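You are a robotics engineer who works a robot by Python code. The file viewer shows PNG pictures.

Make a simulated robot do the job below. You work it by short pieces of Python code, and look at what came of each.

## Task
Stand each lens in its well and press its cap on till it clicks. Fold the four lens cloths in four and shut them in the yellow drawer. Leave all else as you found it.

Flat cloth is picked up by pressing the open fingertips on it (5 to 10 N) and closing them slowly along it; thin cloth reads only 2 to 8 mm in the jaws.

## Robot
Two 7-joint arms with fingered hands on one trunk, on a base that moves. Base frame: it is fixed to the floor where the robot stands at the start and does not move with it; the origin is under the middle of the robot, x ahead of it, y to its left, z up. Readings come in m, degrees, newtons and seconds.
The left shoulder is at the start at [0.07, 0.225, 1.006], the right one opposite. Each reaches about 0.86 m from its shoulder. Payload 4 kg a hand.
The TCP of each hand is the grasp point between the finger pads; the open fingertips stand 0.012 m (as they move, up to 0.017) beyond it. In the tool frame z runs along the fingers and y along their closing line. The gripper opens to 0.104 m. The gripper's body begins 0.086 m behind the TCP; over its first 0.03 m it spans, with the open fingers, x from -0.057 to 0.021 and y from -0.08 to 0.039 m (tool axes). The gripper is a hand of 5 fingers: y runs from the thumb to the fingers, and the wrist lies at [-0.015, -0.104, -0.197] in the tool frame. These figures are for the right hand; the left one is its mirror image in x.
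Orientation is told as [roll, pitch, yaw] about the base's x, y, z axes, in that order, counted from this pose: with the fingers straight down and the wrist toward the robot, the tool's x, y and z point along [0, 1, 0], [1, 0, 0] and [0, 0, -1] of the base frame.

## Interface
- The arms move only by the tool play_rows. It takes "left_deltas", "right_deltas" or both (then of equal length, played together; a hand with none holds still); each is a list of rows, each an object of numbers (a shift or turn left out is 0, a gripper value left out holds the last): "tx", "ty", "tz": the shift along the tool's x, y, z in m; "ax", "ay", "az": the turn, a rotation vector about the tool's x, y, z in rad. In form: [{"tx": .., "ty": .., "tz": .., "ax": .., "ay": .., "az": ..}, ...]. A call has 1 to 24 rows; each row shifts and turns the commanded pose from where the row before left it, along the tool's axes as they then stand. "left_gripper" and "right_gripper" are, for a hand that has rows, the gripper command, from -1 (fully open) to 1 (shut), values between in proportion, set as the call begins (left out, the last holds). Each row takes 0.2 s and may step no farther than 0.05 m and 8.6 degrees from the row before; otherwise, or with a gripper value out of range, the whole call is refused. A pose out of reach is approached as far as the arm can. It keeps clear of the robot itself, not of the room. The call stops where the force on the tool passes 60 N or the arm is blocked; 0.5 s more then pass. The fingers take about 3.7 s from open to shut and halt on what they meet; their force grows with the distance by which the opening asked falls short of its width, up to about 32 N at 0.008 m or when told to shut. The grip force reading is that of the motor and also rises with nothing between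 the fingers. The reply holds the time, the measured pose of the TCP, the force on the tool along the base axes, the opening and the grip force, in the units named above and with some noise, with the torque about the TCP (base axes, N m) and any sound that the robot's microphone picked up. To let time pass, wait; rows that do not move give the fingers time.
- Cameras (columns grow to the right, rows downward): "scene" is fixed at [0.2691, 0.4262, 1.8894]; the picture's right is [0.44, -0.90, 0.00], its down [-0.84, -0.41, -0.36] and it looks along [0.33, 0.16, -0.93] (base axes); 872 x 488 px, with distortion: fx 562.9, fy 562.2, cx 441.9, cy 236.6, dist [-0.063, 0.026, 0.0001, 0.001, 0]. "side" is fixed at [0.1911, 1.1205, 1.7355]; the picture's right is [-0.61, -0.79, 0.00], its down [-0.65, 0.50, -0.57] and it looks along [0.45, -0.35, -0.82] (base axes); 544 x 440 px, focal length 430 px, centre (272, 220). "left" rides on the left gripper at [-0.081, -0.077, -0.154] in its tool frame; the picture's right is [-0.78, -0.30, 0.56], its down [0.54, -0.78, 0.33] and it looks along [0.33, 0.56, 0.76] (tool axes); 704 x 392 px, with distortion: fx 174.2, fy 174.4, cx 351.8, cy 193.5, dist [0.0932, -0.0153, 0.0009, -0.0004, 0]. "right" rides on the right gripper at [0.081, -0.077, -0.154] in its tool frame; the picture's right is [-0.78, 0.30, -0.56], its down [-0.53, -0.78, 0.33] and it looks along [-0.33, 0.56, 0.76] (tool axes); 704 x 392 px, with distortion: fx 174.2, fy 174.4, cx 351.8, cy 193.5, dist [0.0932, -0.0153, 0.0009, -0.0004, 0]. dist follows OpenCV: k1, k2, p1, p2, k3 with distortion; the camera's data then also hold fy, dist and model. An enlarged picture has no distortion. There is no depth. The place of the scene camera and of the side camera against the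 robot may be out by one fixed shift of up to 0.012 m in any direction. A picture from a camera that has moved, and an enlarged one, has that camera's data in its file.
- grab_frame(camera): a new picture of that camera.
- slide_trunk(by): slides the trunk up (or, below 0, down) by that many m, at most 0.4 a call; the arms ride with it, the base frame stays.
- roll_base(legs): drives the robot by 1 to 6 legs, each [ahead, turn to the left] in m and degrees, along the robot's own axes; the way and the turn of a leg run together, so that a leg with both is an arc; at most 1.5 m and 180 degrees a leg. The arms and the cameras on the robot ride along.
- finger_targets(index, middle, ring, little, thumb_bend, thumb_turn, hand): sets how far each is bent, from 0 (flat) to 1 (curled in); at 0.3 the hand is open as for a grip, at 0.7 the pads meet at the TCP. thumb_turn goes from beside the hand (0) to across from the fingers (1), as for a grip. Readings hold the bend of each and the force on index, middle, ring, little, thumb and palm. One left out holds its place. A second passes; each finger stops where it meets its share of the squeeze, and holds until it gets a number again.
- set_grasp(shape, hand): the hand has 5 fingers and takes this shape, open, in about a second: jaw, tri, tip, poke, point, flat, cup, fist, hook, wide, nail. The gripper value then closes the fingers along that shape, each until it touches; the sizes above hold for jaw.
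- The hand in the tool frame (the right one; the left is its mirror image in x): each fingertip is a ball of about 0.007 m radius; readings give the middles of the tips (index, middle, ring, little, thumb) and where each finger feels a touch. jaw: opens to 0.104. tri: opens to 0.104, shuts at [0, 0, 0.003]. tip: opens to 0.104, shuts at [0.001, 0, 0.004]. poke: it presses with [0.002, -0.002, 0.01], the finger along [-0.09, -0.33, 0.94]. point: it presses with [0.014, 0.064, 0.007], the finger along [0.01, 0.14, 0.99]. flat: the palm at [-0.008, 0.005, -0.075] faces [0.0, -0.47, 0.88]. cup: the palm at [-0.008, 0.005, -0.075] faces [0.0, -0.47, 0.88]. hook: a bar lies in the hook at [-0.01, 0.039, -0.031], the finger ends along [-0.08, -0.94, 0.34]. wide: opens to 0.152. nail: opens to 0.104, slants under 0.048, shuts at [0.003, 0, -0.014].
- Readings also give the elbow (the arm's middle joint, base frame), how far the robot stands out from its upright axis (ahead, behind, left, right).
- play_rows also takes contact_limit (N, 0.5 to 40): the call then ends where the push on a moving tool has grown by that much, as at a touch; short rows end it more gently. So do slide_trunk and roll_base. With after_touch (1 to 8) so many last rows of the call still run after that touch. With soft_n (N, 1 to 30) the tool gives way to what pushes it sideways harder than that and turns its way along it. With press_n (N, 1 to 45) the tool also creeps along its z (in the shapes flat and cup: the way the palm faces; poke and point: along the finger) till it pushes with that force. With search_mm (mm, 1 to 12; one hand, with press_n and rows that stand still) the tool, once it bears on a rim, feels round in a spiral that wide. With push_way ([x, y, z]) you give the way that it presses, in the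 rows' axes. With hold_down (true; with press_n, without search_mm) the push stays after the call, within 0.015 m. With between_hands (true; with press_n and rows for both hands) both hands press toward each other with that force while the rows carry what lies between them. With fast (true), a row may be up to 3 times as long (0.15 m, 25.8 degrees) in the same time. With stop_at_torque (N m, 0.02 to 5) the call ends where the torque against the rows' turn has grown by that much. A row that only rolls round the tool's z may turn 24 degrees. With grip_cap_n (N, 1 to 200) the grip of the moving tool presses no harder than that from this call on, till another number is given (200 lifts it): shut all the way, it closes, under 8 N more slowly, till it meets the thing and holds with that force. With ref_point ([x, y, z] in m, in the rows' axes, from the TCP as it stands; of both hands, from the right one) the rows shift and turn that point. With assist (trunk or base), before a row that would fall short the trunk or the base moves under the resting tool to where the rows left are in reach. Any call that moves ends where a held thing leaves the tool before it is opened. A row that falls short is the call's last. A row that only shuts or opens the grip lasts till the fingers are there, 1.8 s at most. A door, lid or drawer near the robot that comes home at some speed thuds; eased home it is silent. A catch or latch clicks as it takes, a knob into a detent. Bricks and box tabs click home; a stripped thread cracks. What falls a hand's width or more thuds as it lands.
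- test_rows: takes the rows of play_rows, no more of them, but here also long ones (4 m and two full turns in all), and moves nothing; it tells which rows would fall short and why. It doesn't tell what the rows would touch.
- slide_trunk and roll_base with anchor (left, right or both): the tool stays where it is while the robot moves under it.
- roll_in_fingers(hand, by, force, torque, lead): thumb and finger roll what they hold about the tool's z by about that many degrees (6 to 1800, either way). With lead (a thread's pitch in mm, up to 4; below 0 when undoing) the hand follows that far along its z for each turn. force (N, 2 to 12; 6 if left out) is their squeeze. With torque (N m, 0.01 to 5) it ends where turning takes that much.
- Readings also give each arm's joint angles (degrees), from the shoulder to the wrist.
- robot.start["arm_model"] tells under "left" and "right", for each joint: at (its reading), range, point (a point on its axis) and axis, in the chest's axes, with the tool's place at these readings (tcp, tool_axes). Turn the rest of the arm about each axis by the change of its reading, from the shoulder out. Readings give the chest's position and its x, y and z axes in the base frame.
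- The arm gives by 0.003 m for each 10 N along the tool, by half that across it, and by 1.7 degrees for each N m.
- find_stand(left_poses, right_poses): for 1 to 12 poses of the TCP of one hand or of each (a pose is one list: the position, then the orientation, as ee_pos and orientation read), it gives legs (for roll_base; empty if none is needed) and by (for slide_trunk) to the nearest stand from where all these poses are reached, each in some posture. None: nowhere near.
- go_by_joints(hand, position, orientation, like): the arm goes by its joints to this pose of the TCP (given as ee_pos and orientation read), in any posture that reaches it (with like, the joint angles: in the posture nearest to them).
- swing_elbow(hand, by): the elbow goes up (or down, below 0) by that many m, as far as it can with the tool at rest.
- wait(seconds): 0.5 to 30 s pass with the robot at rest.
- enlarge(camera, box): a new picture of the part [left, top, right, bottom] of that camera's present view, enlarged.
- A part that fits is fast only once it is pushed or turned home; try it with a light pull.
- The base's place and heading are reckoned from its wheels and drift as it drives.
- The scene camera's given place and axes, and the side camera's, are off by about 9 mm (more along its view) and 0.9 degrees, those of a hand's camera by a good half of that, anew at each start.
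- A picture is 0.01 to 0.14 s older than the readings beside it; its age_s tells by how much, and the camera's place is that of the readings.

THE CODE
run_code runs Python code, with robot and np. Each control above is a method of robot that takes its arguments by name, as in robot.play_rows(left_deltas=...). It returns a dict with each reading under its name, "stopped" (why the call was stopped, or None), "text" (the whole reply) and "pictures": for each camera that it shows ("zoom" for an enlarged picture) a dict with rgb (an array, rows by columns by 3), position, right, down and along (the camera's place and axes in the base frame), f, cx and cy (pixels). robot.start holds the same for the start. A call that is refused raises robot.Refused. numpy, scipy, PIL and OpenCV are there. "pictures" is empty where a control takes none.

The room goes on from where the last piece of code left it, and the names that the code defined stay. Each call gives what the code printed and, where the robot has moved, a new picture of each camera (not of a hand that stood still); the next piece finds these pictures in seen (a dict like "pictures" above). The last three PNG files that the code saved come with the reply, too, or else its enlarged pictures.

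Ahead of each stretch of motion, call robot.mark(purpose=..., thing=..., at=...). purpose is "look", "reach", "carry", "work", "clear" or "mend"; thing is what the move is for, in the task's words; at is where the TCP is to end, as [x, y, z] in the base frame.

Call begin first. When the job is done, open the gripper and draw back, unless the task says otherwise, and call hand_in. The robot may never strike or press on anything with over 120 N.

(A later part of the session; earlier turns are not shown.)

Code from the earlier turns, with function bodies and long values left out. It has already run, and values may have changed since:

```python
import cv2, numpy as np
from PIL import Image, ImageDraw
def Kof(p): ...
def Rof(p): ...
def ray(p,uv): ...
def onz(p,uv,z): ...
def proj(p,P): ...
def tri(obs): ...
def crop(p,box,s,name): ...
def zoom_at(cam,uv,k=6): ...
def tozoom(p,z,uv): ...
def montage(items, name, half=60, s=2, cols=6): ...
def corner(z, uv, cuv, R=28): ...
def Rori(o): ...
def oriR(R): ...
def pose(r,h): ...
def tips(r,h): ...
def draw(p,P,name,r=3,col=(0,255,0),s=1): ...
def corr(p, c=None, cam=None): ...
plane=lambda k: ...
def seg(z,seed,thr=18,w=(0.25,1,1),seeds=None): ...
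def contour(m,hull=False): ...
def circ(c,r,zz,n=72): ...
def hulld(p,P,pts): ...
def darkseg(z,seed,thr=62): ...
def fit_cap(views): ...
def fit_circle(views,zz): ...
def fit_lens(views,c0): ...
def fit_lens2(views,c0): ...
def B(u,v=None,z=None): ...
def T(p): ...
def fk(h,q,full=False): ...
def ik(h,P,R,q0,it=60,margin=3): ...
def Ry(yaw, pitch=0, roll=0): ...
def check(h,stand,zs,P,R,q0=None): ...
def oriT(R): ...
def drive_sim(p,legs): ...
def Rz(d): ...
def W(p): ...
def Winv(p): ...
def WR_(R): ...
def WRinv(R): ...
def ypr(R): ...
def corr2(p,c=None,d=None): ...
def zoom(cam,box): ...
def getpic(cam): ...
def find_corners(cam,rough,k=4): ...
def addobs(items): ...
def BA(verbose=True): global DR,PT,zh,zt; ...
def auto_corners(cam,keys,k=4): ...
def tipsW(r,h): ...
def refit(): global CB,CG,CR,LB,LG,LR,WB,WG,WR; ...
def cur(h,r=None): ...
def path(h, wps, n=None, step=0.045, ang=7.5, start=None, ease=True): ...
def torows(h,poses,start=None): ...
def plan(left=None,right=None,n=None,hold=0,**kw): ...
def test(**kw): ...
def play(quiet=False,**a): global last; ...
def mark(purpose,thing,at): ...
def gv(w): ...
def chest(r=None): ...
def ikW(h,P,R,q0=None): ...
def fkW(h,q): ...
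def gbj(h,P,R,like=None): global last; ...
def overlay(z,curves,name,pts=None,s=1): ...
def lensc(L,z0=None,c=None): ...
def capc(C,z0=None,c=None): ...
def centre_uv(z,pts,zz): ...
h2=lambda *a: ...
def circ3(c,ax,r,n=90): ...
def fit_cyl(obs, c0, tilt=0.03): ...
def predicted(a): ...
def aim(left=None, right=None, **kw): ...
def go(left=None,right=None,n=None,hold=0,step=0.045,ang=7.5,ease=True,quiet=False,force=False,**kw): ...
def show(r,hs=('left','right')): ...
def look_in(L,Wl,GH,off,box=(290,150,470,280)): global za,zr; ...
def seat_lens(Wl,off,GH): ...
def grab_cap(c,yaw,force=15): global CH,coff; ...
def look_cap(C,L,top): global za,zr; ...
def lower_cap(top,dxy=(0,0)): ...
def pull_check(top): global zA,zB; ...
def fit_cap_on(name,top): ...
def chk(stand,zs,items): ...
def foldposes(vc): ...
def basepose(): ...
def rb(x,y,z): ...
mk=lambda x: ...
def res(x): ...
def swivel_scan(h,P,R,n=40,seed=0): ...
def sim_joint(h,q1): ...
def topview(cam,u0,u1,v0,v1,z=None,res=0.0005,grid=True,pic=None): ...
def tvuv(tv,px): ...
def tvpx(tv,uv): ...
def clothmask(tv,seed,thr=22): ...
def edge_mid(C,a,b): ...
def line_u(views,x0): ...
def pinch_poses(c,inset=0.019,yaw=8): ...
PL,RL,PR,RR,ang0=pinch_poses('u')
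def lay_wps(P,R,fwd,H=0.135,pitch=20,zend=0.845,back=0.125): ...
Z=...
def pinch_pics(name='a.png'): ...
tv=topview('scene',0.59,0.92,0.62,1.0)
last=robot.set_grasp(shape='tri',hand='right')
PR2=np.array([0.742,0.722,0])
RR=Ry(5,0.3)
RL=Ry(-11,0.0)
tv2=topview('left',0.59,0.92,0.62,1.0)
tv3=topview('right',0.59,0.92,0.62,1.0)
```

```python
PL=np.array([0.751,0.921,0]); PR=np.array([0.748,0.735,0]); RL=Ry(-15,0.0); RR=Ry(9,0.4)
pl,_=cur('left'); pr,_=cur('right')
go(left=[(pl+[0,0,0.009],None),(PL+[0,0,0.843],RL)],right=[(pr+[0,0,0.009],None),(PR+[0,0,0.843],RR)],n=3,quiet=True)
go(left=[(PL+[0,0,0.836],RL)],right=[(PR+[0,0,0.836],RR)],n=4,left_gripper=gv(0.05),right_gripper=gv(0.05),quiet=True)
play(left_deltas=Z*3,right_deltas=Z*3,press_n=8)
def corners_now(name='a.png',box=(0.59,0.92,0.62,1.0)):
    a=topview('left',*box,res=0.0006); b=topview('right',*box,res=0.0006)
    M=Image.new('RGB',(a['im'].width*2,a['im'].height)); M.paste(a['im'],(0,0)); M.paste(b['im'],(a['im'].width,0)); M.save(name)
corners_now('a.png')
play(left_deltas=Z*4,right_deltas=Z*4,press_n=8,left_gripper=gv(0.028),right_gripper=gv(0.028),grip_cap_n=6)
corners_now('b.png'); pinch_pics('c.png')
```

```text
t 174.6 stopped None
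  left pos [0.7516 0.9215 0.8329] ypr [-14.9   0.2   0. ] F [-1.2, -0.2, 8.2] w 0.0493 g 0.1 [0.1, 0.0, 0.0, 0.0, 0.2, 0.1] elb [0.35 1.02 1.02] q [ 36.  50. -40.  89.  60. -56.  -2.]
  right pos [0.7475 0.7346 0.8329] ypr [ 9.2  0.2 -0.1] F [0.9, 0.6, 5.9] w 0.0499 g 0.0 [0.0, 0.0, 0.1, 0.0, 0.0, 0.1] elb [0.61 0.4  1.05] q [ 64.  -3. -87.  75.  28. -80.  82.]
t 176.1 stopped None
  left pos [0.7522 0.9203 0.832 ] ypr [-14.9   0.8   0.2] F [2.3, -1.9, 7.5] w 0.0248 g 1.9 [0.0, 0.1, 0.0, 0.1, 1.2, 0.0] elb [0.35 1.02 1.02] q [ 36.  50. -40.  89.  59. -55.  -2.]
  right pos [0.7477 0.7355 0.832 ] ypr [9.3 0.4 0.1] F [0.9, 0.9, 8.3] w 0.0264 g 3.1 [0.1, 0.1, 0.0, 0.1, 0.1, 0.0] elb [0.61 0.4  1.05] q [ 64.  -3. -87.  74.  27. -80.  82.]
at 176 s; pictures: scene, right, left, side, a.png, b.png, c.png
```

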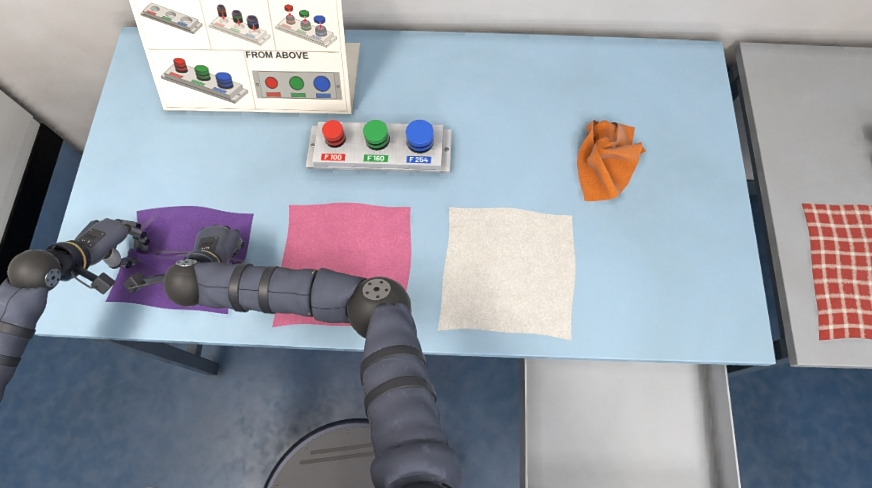

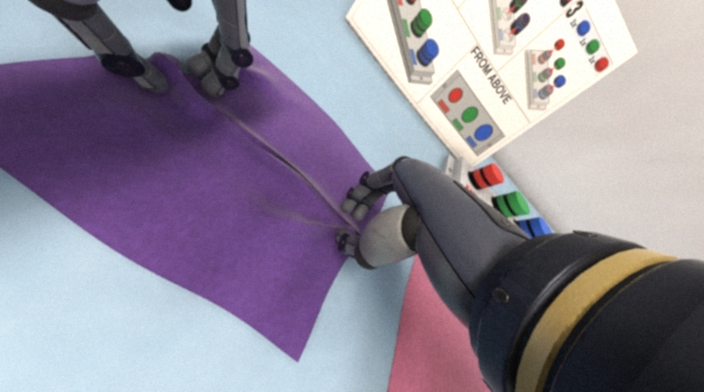

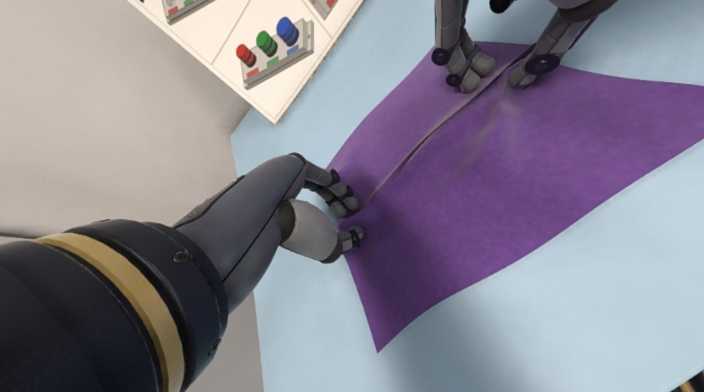

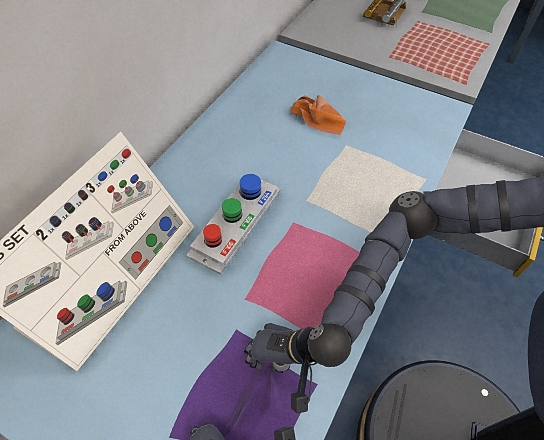

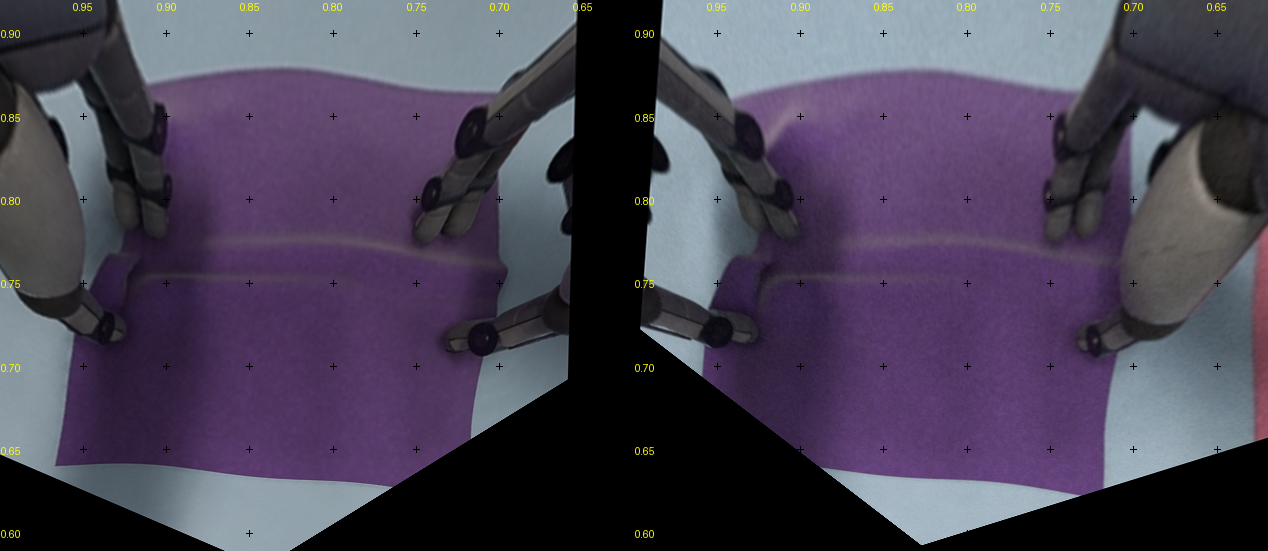

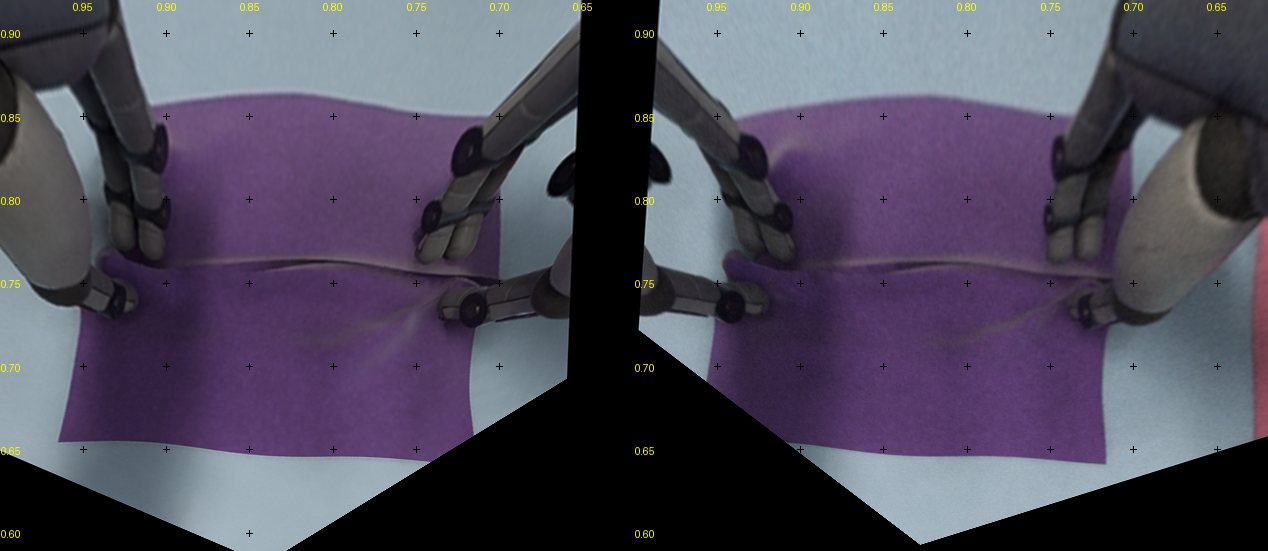

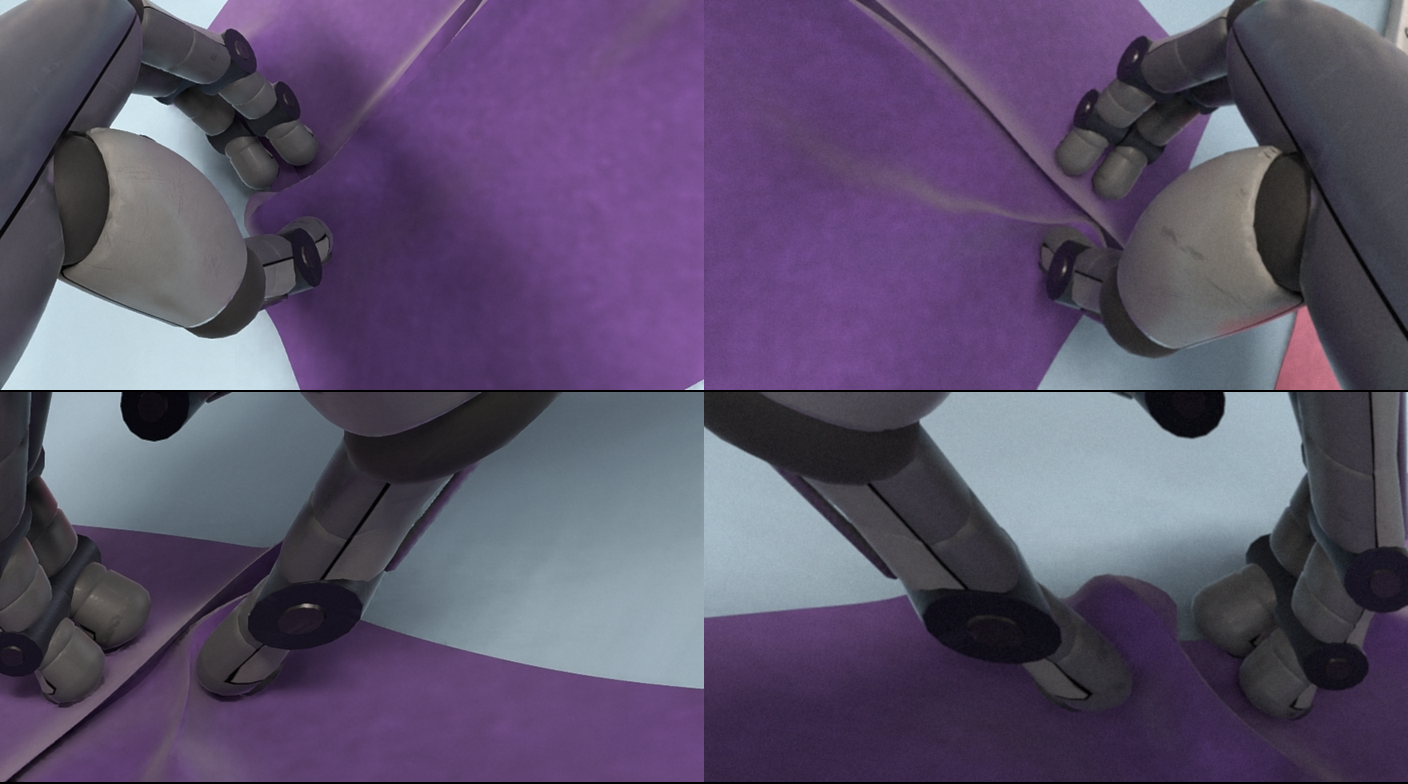

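```python
mark('work','purple lens cloth',PR+[0,0,0.968])
play(left_deltas=Z*4,right_deltas=Z*4,press_n=8,left_gripper=1,right_gripper=1,grip_cap_n=12); print(last['left_fingertips'],last['right_fingertips'])
pinch_pics('b.png')
go(left=[(PL+[0,0,0.86],RL)],right=[(PR+[0,0,0.86],RR)],step=0.01); print(last['left_fingertips'],last['right_fingertips'])
pinch_pics('c.png')
```

```text
t 177.8 stopped None
  left pos [0.7523 0.9195 0.8314] ypr [-14.9   0.8   0.2] F [1.5, -0.2, 7.9] w 0.0112 g 12.3 [0.0, 0.0, 0.1, 0.0, 0.0, 0.0] elb [0.35 1.02 1.02] q [ 36.  50. -40.  89.  59. -55.  -2.]
  right pos [0.7481 0.7359 0.8316] ypr [9.3 0.6 0.2] F [0.9, 1.3, 8.9] w 0.0121 g 11.6 [0.1, 0.0, 0.0, 0.0, 0.0, 0.1] elb [0.61 0.4  1.05] q [ 64.  -3. -87.  74.  27. -80.  82.]
[[-0.0076, 0.0097, 0.003], [0.0088, 0.0082, 0.0018], [0.0252, -0.003, -0.0649], [0.0368, -0.0057, -0.0699], [-0.0025, -0.0039, -0.0001]] [[0.008, 0.011, 0.0026], [-0.009, 0.0104, 0.0017], [-0.0249, -0.0041, -0.0649], [-0.0373, -0.005, -0.0706], [0.0022, -0.0048, 0.0009]]
t 179.5 stopped None
  left pos [0.7513 0.9209 0.8602] ypr [-14.9  -0.5  -0.1] F [-0.7, -1.2, -2.0] w 0.0062 g 12.0 [0.0, 0.0, 0.1, 0.1, 0.1, 0.0] elb [0.35 1.02 1.03] q [ 39.  51. -39.  91.  61. -60.  -0.]
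  right pos [0.7487 0.7337 0.8608] ypr [ 8.7  0.1 -0.2] F [0.5, -0.5, 0.4] w 0.0074 g 11.5 [0.0, 0.0, 0.0, 0.0, 0.1, 0.0] elb [0.62 0.39 1.06] q [ 66.  -2. -85.  77.  29. -84.  81.]
[[-0.0094, 0.0078, 0.0027], [0.0081, 0.0069, 0.0012], [0.0252, -0.003, -0.0649], [0.0368, -0.0057, -0.0699], [-0.0026, -0.0038, 0.0011]] [[0.0078, 0.0099, 0.0029], [-0.0103, 0.0084, 0.0032], [-0.0249, -0.0041, -0.0649], [-0.0373, -0.005, -0.0706], [0.0004, -0.0039, 0.001]]
at 179 s; pictures: scene, right, left, side, b.png, c.png
```

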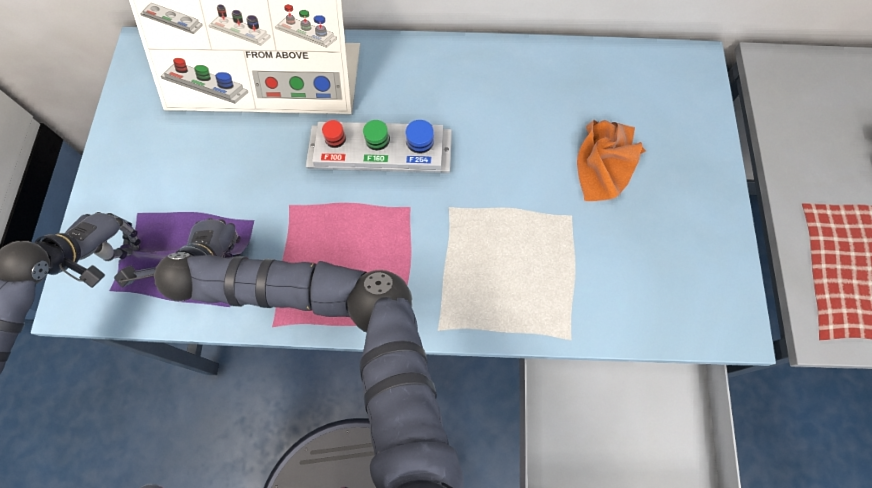

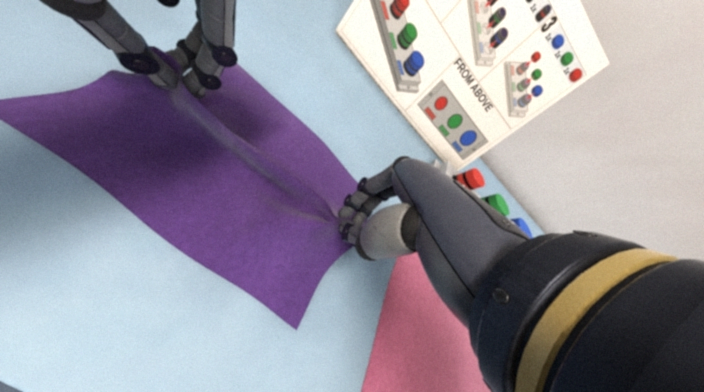

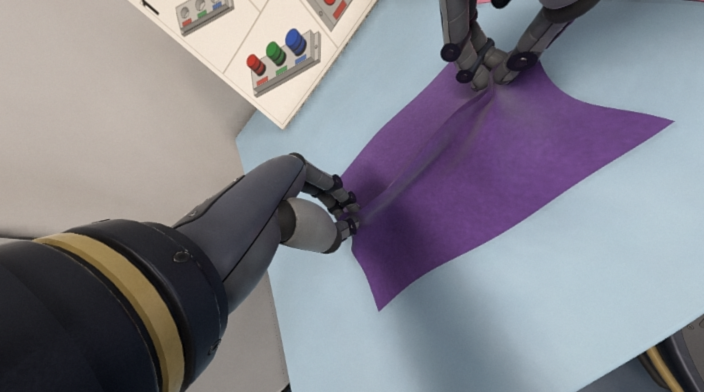

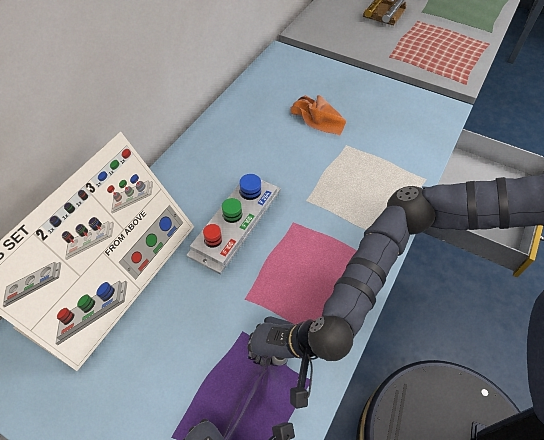

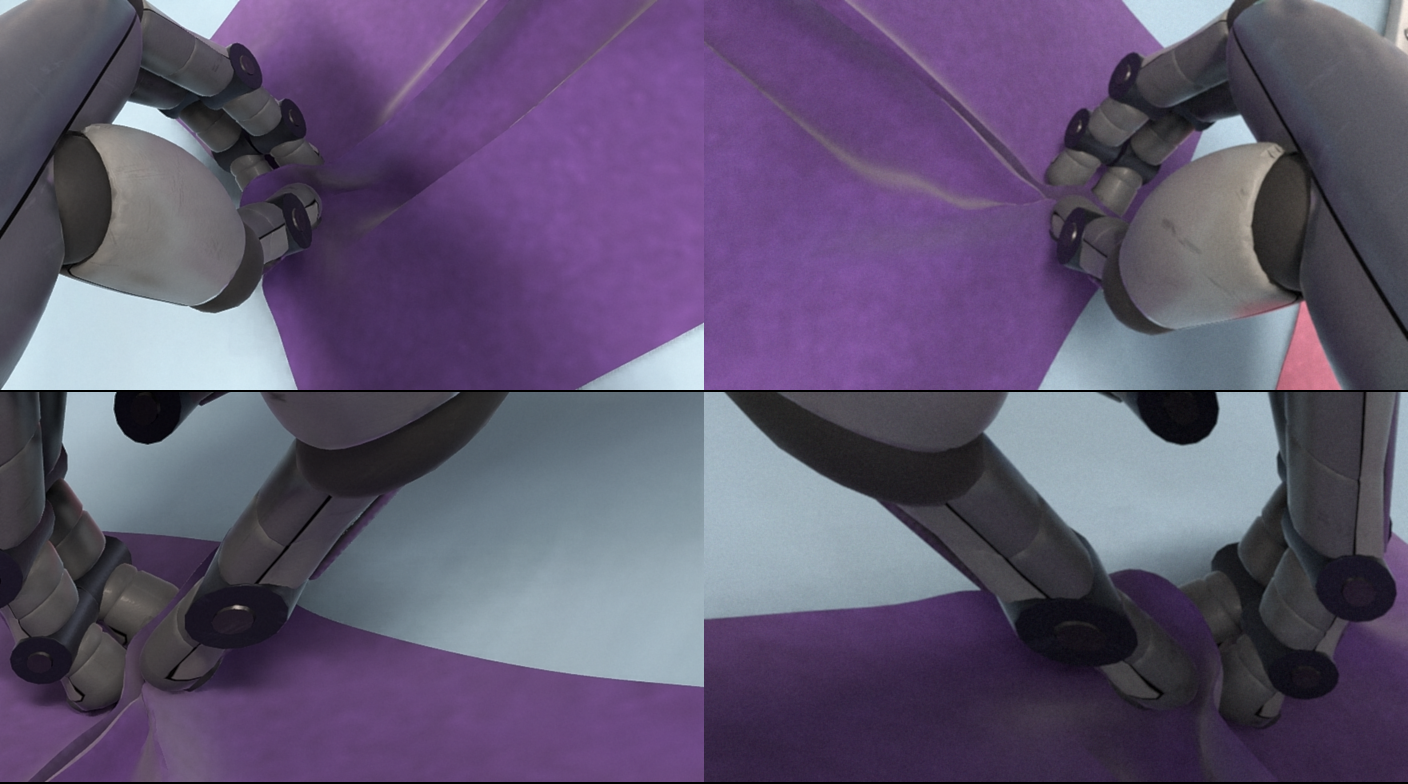

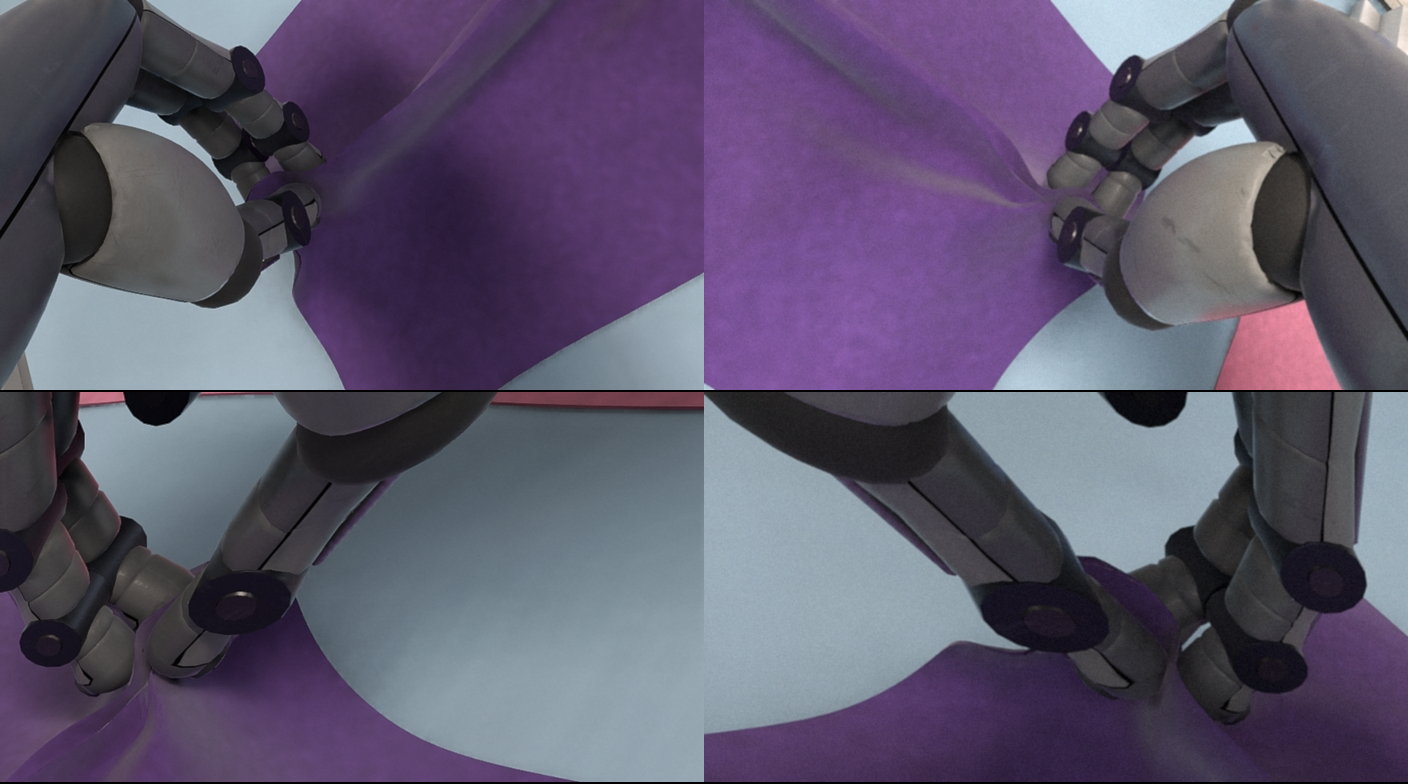

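```python
go(left=[(PL+[0,0.001,0.962],RL)],right=[(PR+[0,-0.001,0.962],RR)],step=0.02)
za=zoom('side',[130,300,380,440]); zb=zoom('scene',[40,170,300,340])
```

```text
t 181.5 stopped None
  left pos [0.7509 0.9225 0.9614] ypr [-14.9  -0.5  -0.2] F [-0.5, -3.1, -1.5] w 0.0056 g 12.3 [0.0, 0.0, 0.0, 0.0, 0.0, 0.0] elb [0.37 1.04 1.07] q [ 48.  53. -36.  96.  66. -72.   3.]
  right pos [0.7484 0.7339 0.9612] ypr [ 9.2  0.2 -0.1] F [0.5, -0.1, 0.2] w 0.0074 g 12.4 [0.1, 0.1, 0.0, 0.0, 0.1, 0.1] elb [0.64 0.39 1.12] q [ 77.  -2. -81.  83.  39. -92.  80.]
at 182 s; pictures: scene, right, left, side, 440_zoom.png, 441_zoom.png
```

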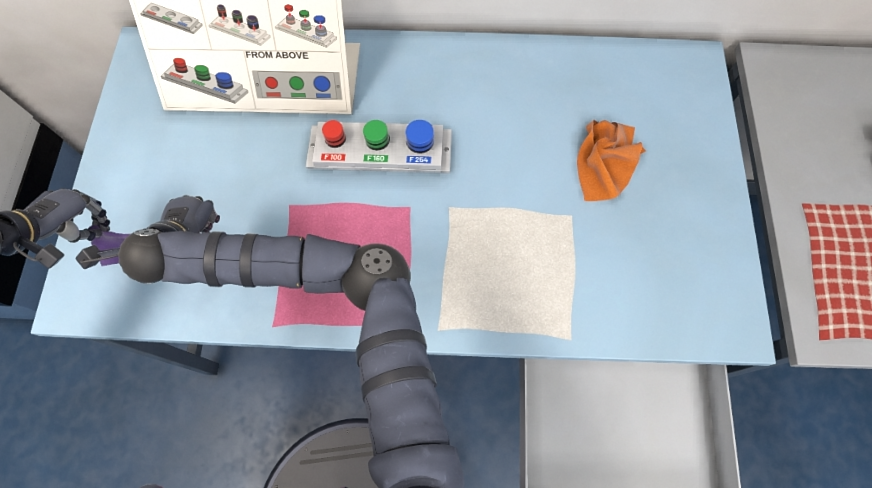

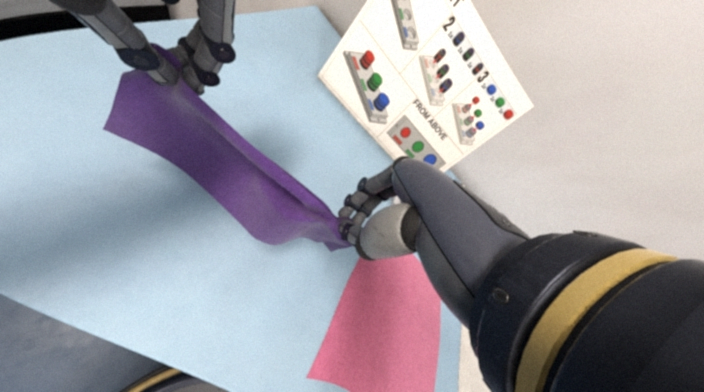

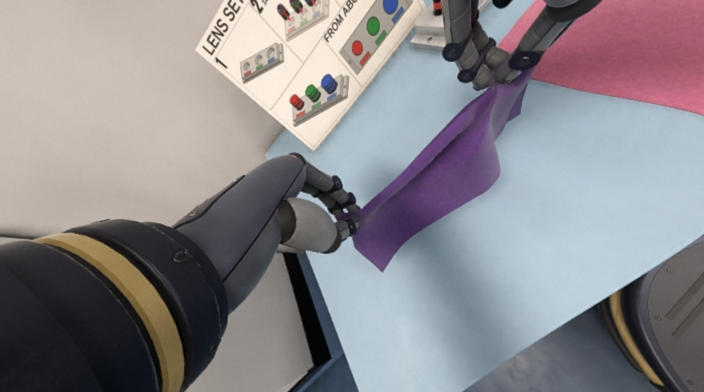

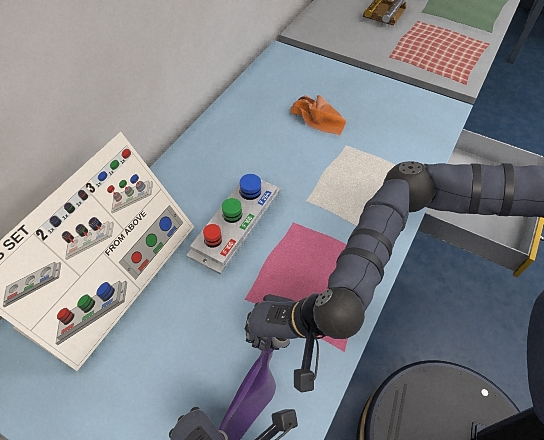

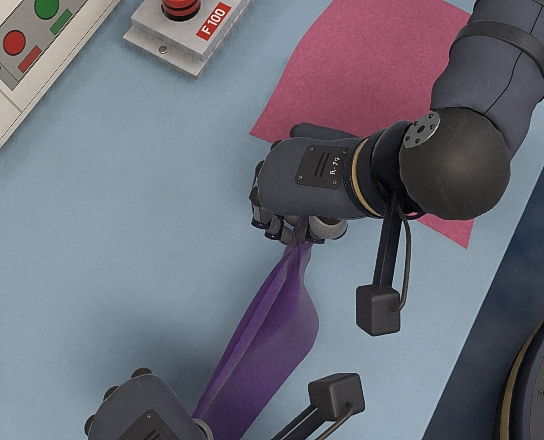

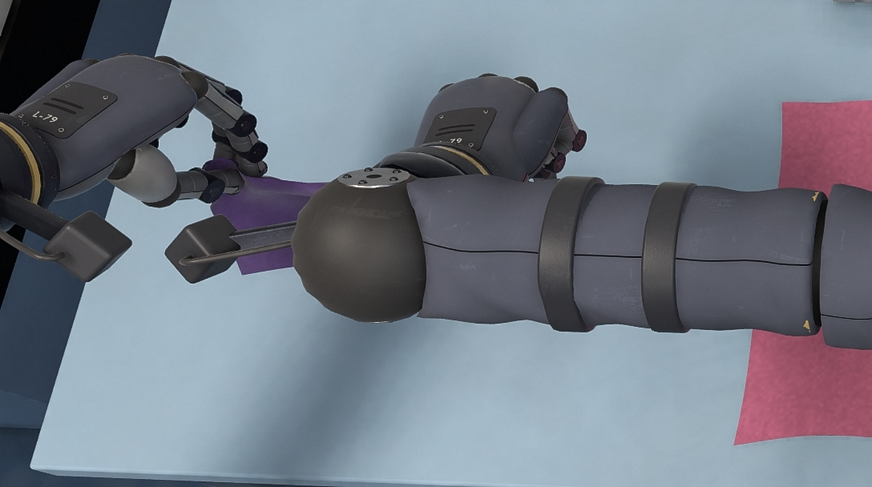

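```python
cl,cr_=corr2(getpic('left')),corr2(getpic('right'))
for n,a,b in (('NL',(383,271),(104,128)),('NR',(522,113),(330,250))):
    X,e=tri([(cl,a),(cr_,b)]); print(n,T(X),e)
def lay2(PL,PR,yl,yr,uend=0.645,dv=0.0,pitch=20,ztop=0.958,run=0.16):
    out=[]
    for P,y,s in ((PL,yl,1),(PR,yr,-1)):
        du=P[0]-(PL[0]+PR[0])/2; v=P[1]+dv+s*0.0015
        out.append([((uend+run+du,v,ztop),Ry(y,0)),((uend+run-0.035+du,v,ztop-0.028),Ry(y,pitch*.3)),((uend+0.055+du,v,0.875),Ry(y,pitch*.8)),((uend+du,v,0.842),Ry(y,pitch))])
    return out
wl,wr_=lay2(PL,PR,-15,9,dv=-0.03)
mark('work','purple lens cloth',wr_[-1][0])
go(left=wl,right=wr_,step=0.018)
corners_now('a.png',(0.57,0.87,0.62,1.0)); pinch_pics('b.png')
```

```text
NL [0.712  0.9535 0.8793] [0.0004, 0.0004]
NR [0.7453 0.704  0.8721] [0.0015, 0.0015]
t 185.9 stopped None
  left pos [0.6454 0.8933 0.843 ] ypr [-15.4  20.2   0.2] F [-0.7, -0.5, -0.2] w 0.0056 g 12.1 [0.0, 0.0, 0.1, 0.1, 0.0, 0.0] elb [0.21 1.06 1.06] q [ -4.  68. -21. 117.  40. -23.  21.]
  right pos [0.6432 0.7039 0.8426] ypr [ 8.9 19.9  0.1] F [0.5, 3.2, 1.2] w 0.0074 g 12.1 [0.1, 0.0, 0.1, 0.0, 0.1, 0.1] elb [0.61 0.38 1.04] q [  62.   -0. -104.  102.    6. -102.  106.]
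at 186 s; pictures: scene, right, left, side, a.png, b.png
```

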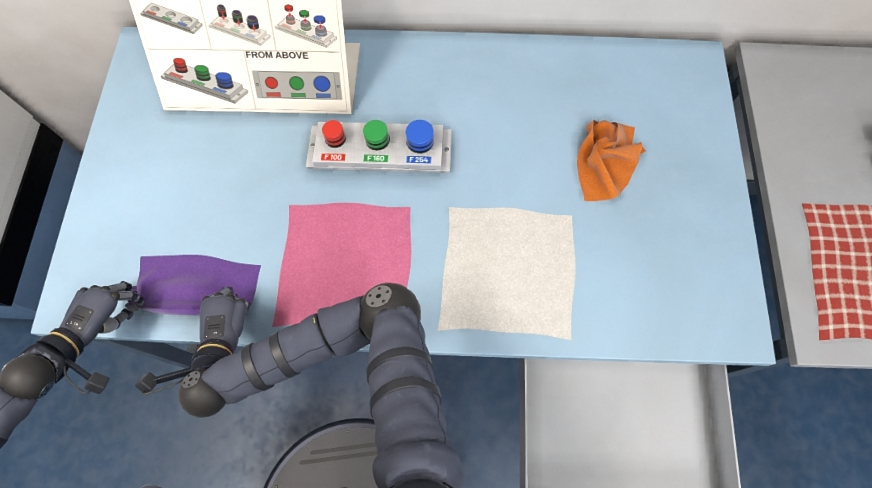

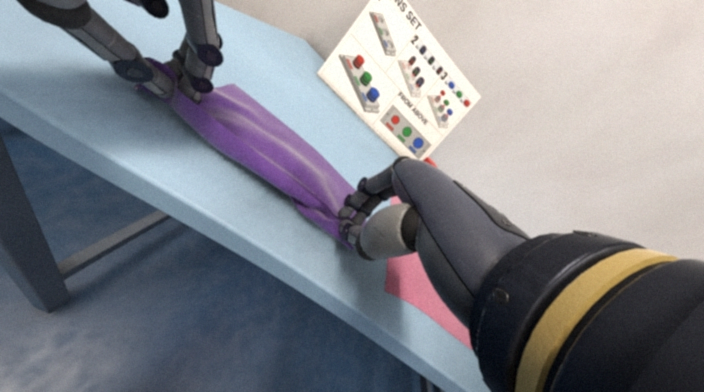

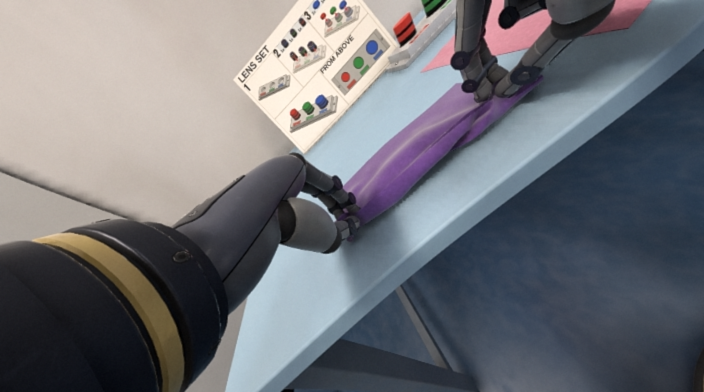

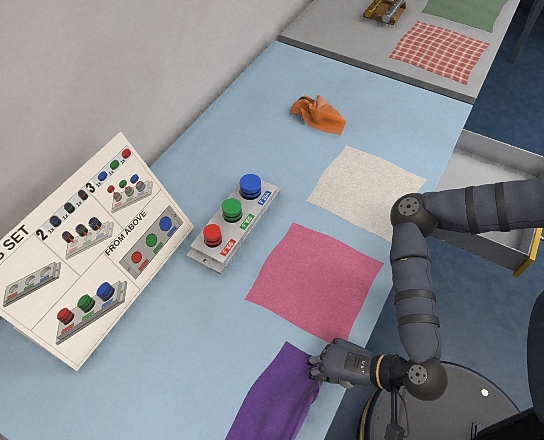

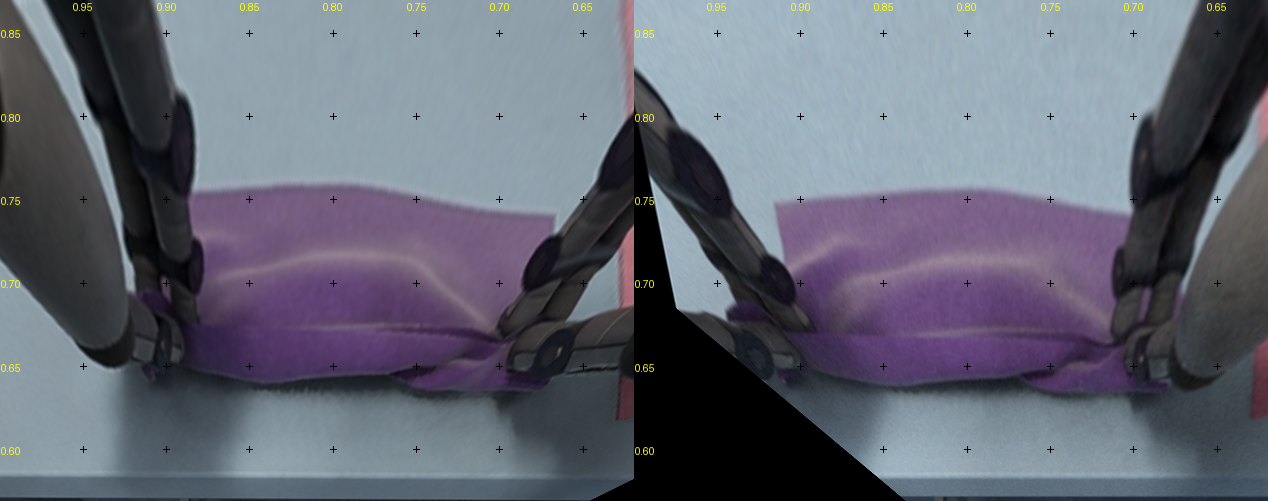

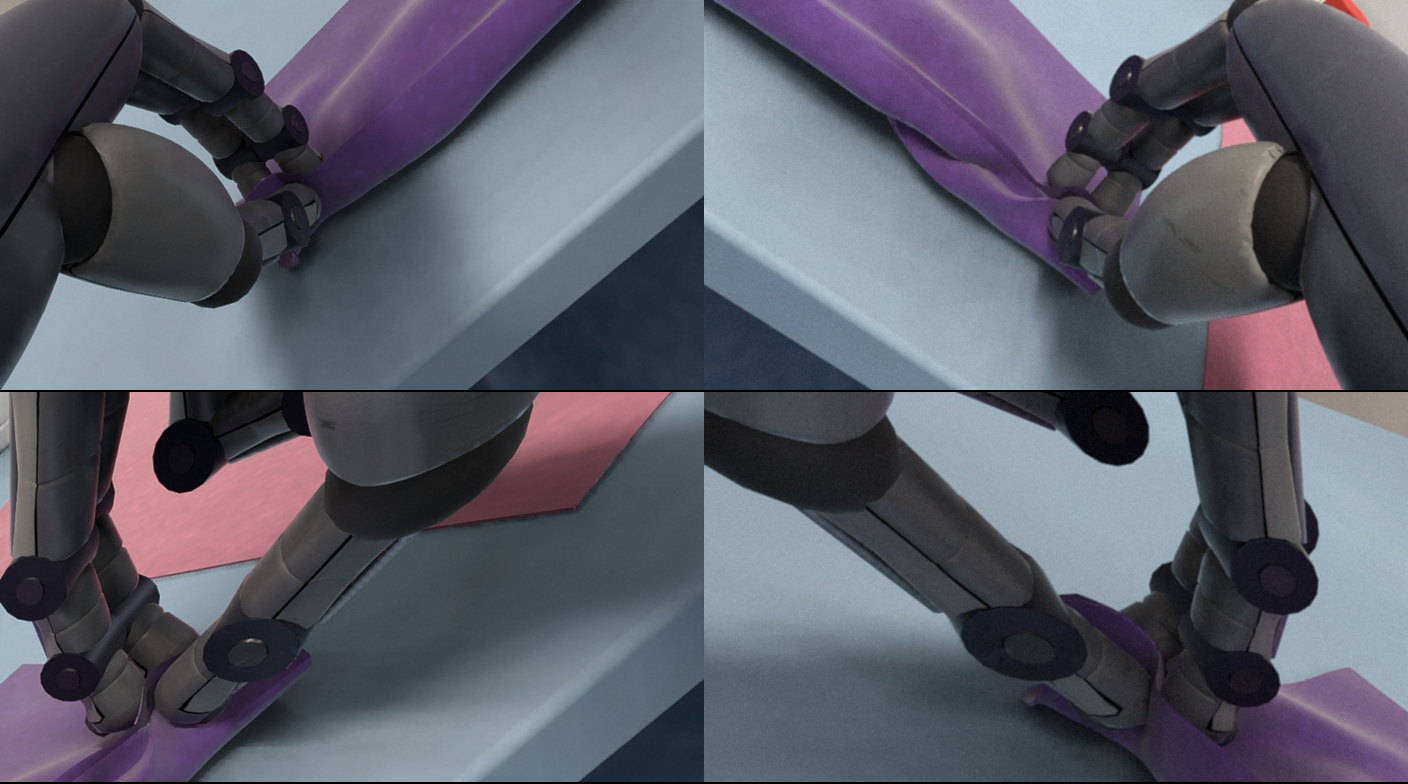

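```python
za=zoom('scene',[120,240,275,330]); zb=zoom('side',[215,330,335,440]); zc=zoom('right',[110,50,370,260])
```

```text
at 186 s; pictures: 457_zoom.png, 458_zoom.png, 459_zoom.png
```

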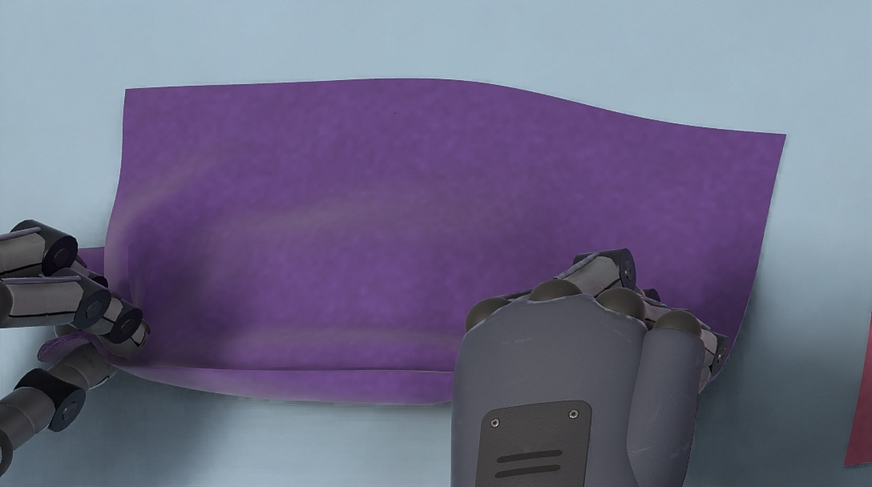

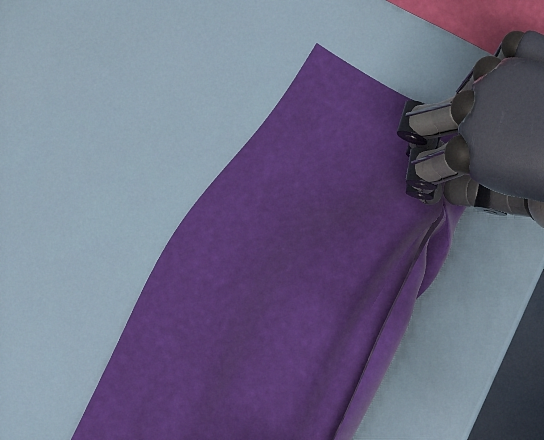

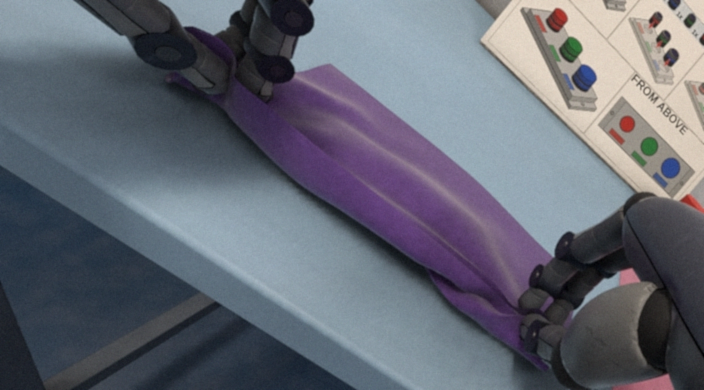

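```python
pl,_=cur('left'); pr,_=cur('right')
mark('mend','purple lens cloth',(0.54,pr[1],0.885))
go(left=[((0.60,pl[1],0.87),Ry(-15,10)),((0.542,pl[1],0.885),Ry(-15,0))],right=[((0.598,pr[1],0.87),Ry(9,10)),((0.54,pr[1],0.885),Ry(9,0))],step=0.02)
za=zoom('side',[250,330,400,440])
```

```text
t 187.7 stopped None
  left pos [0.5416 0.8942 0.8853] ypr [-14.8   0.1  -0.1] F [0.3, -1.3, -2.5] w 0.0053 g 12.4 [0.1, 0.0, 0.1, 0.1, 0.0, 0.0] elb [0.22 1.08 1.25] q [-11. 101. -21. 134.  45. -27.  45.]
  right pos [0.5411 0.7031 0.8851] ypr [ 8.8  0.3 -0.3] F [0.9, 2.8, 1.0] w 0.0074 g 11.5 [0.1, 0.0, 0.0, 0.0, 0.0, 0.0] elb [0.59 0.41 1.02] q [  58.   -6.  -90.  111.   23. -116.  101.]
at 188 s; pictures: scene, right, left, side, 463_zoom.png
```

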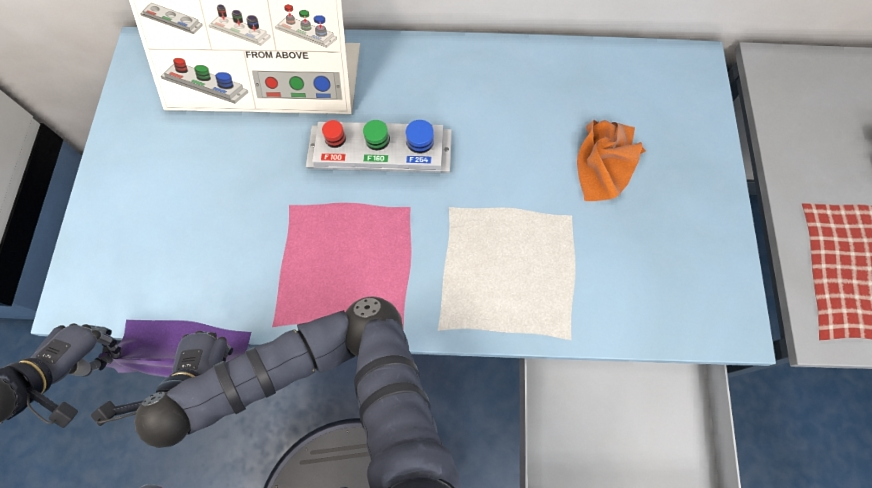

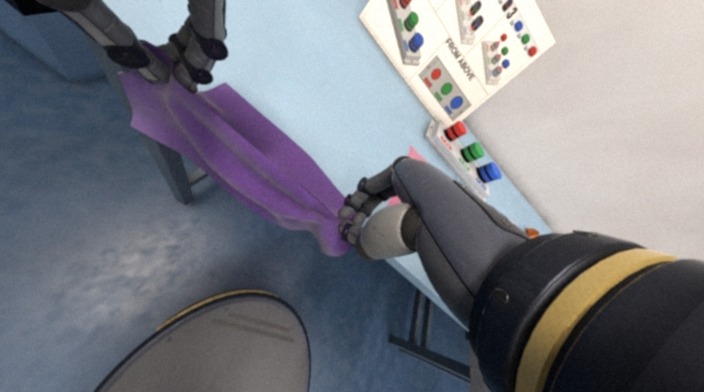

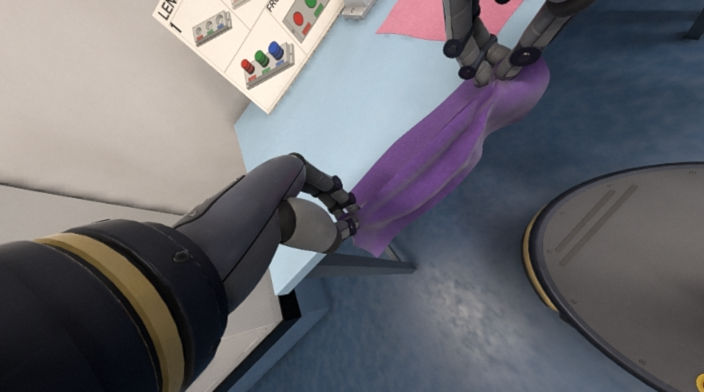

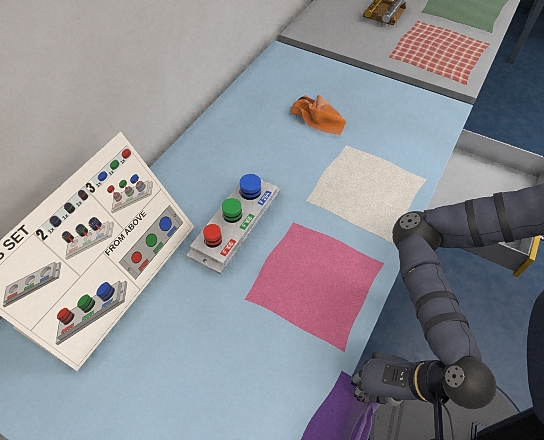

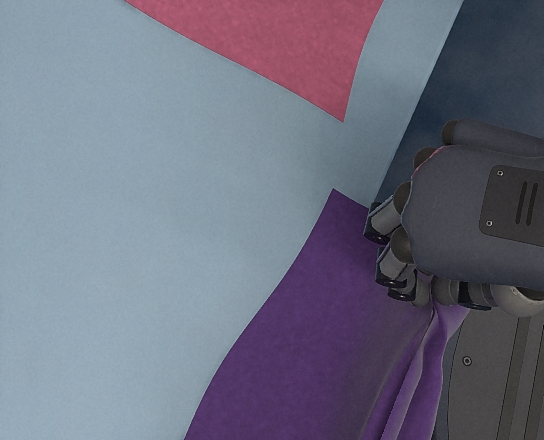

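```python
zl=zoom('left',[330,40,590,270]); zr=zoom('right',[100,40,380,270])
Image.fromarray(zl['rgb']).resize((1408,784),Image.BICUBIC).save('a.png'); Image.fromarray(zr['rgb']).resize((1408,784),Image.BICUBIC).save('b.png')
cl,cr_=corr2(getpic('left')),corr2(getpic('right'))
X,e=tri([(cl,(375,258)),(cr_,(130,124))]); print(T(X),e)
pl,_=cur('left'); pr,_=cur('right')
for du,dz,dv,yr,pit in ((-0.04,0,-0.03,20,0),(-0.04,0,-0.05,15,0),(-0.03,0.02,-0.04,20,0),(-0.04,0,-0.03,15,-10),(-0.045,-0.02,-0.03,18,0)):
    a=plan(left=[(pl+[du,dv,dz],Ry(-15,pit))],right=[(pr+[du,dv,dz],Ry(yr,pit))],step=0.02); print(du,dz,dv,yr,pit,robot.test_rows(**a)['text'].split('\n')[0][:160])
```

```text
[0.5281 0.931  0.7839] [0.0006, 0.0006]
-0.04 0 -0.03 20 0 every row is in reach
-0.04 0 -0.05 15 0 left hand would fall short: row 5 (row 5: joint 4 at its end (1 is at the shoulder); short by 0.006 m and 0.0 degrees; the last pose is in reach with the trunk 
-0.03 0.02 -0.04 20 0 every row is in reach
-0.04 0 -0.03 15 -10 every row is in reach
-0.045 -0.02 -0.03 18 0 every row is in reach
at 190 s; pictures: scene, side, a.png, b.png
```

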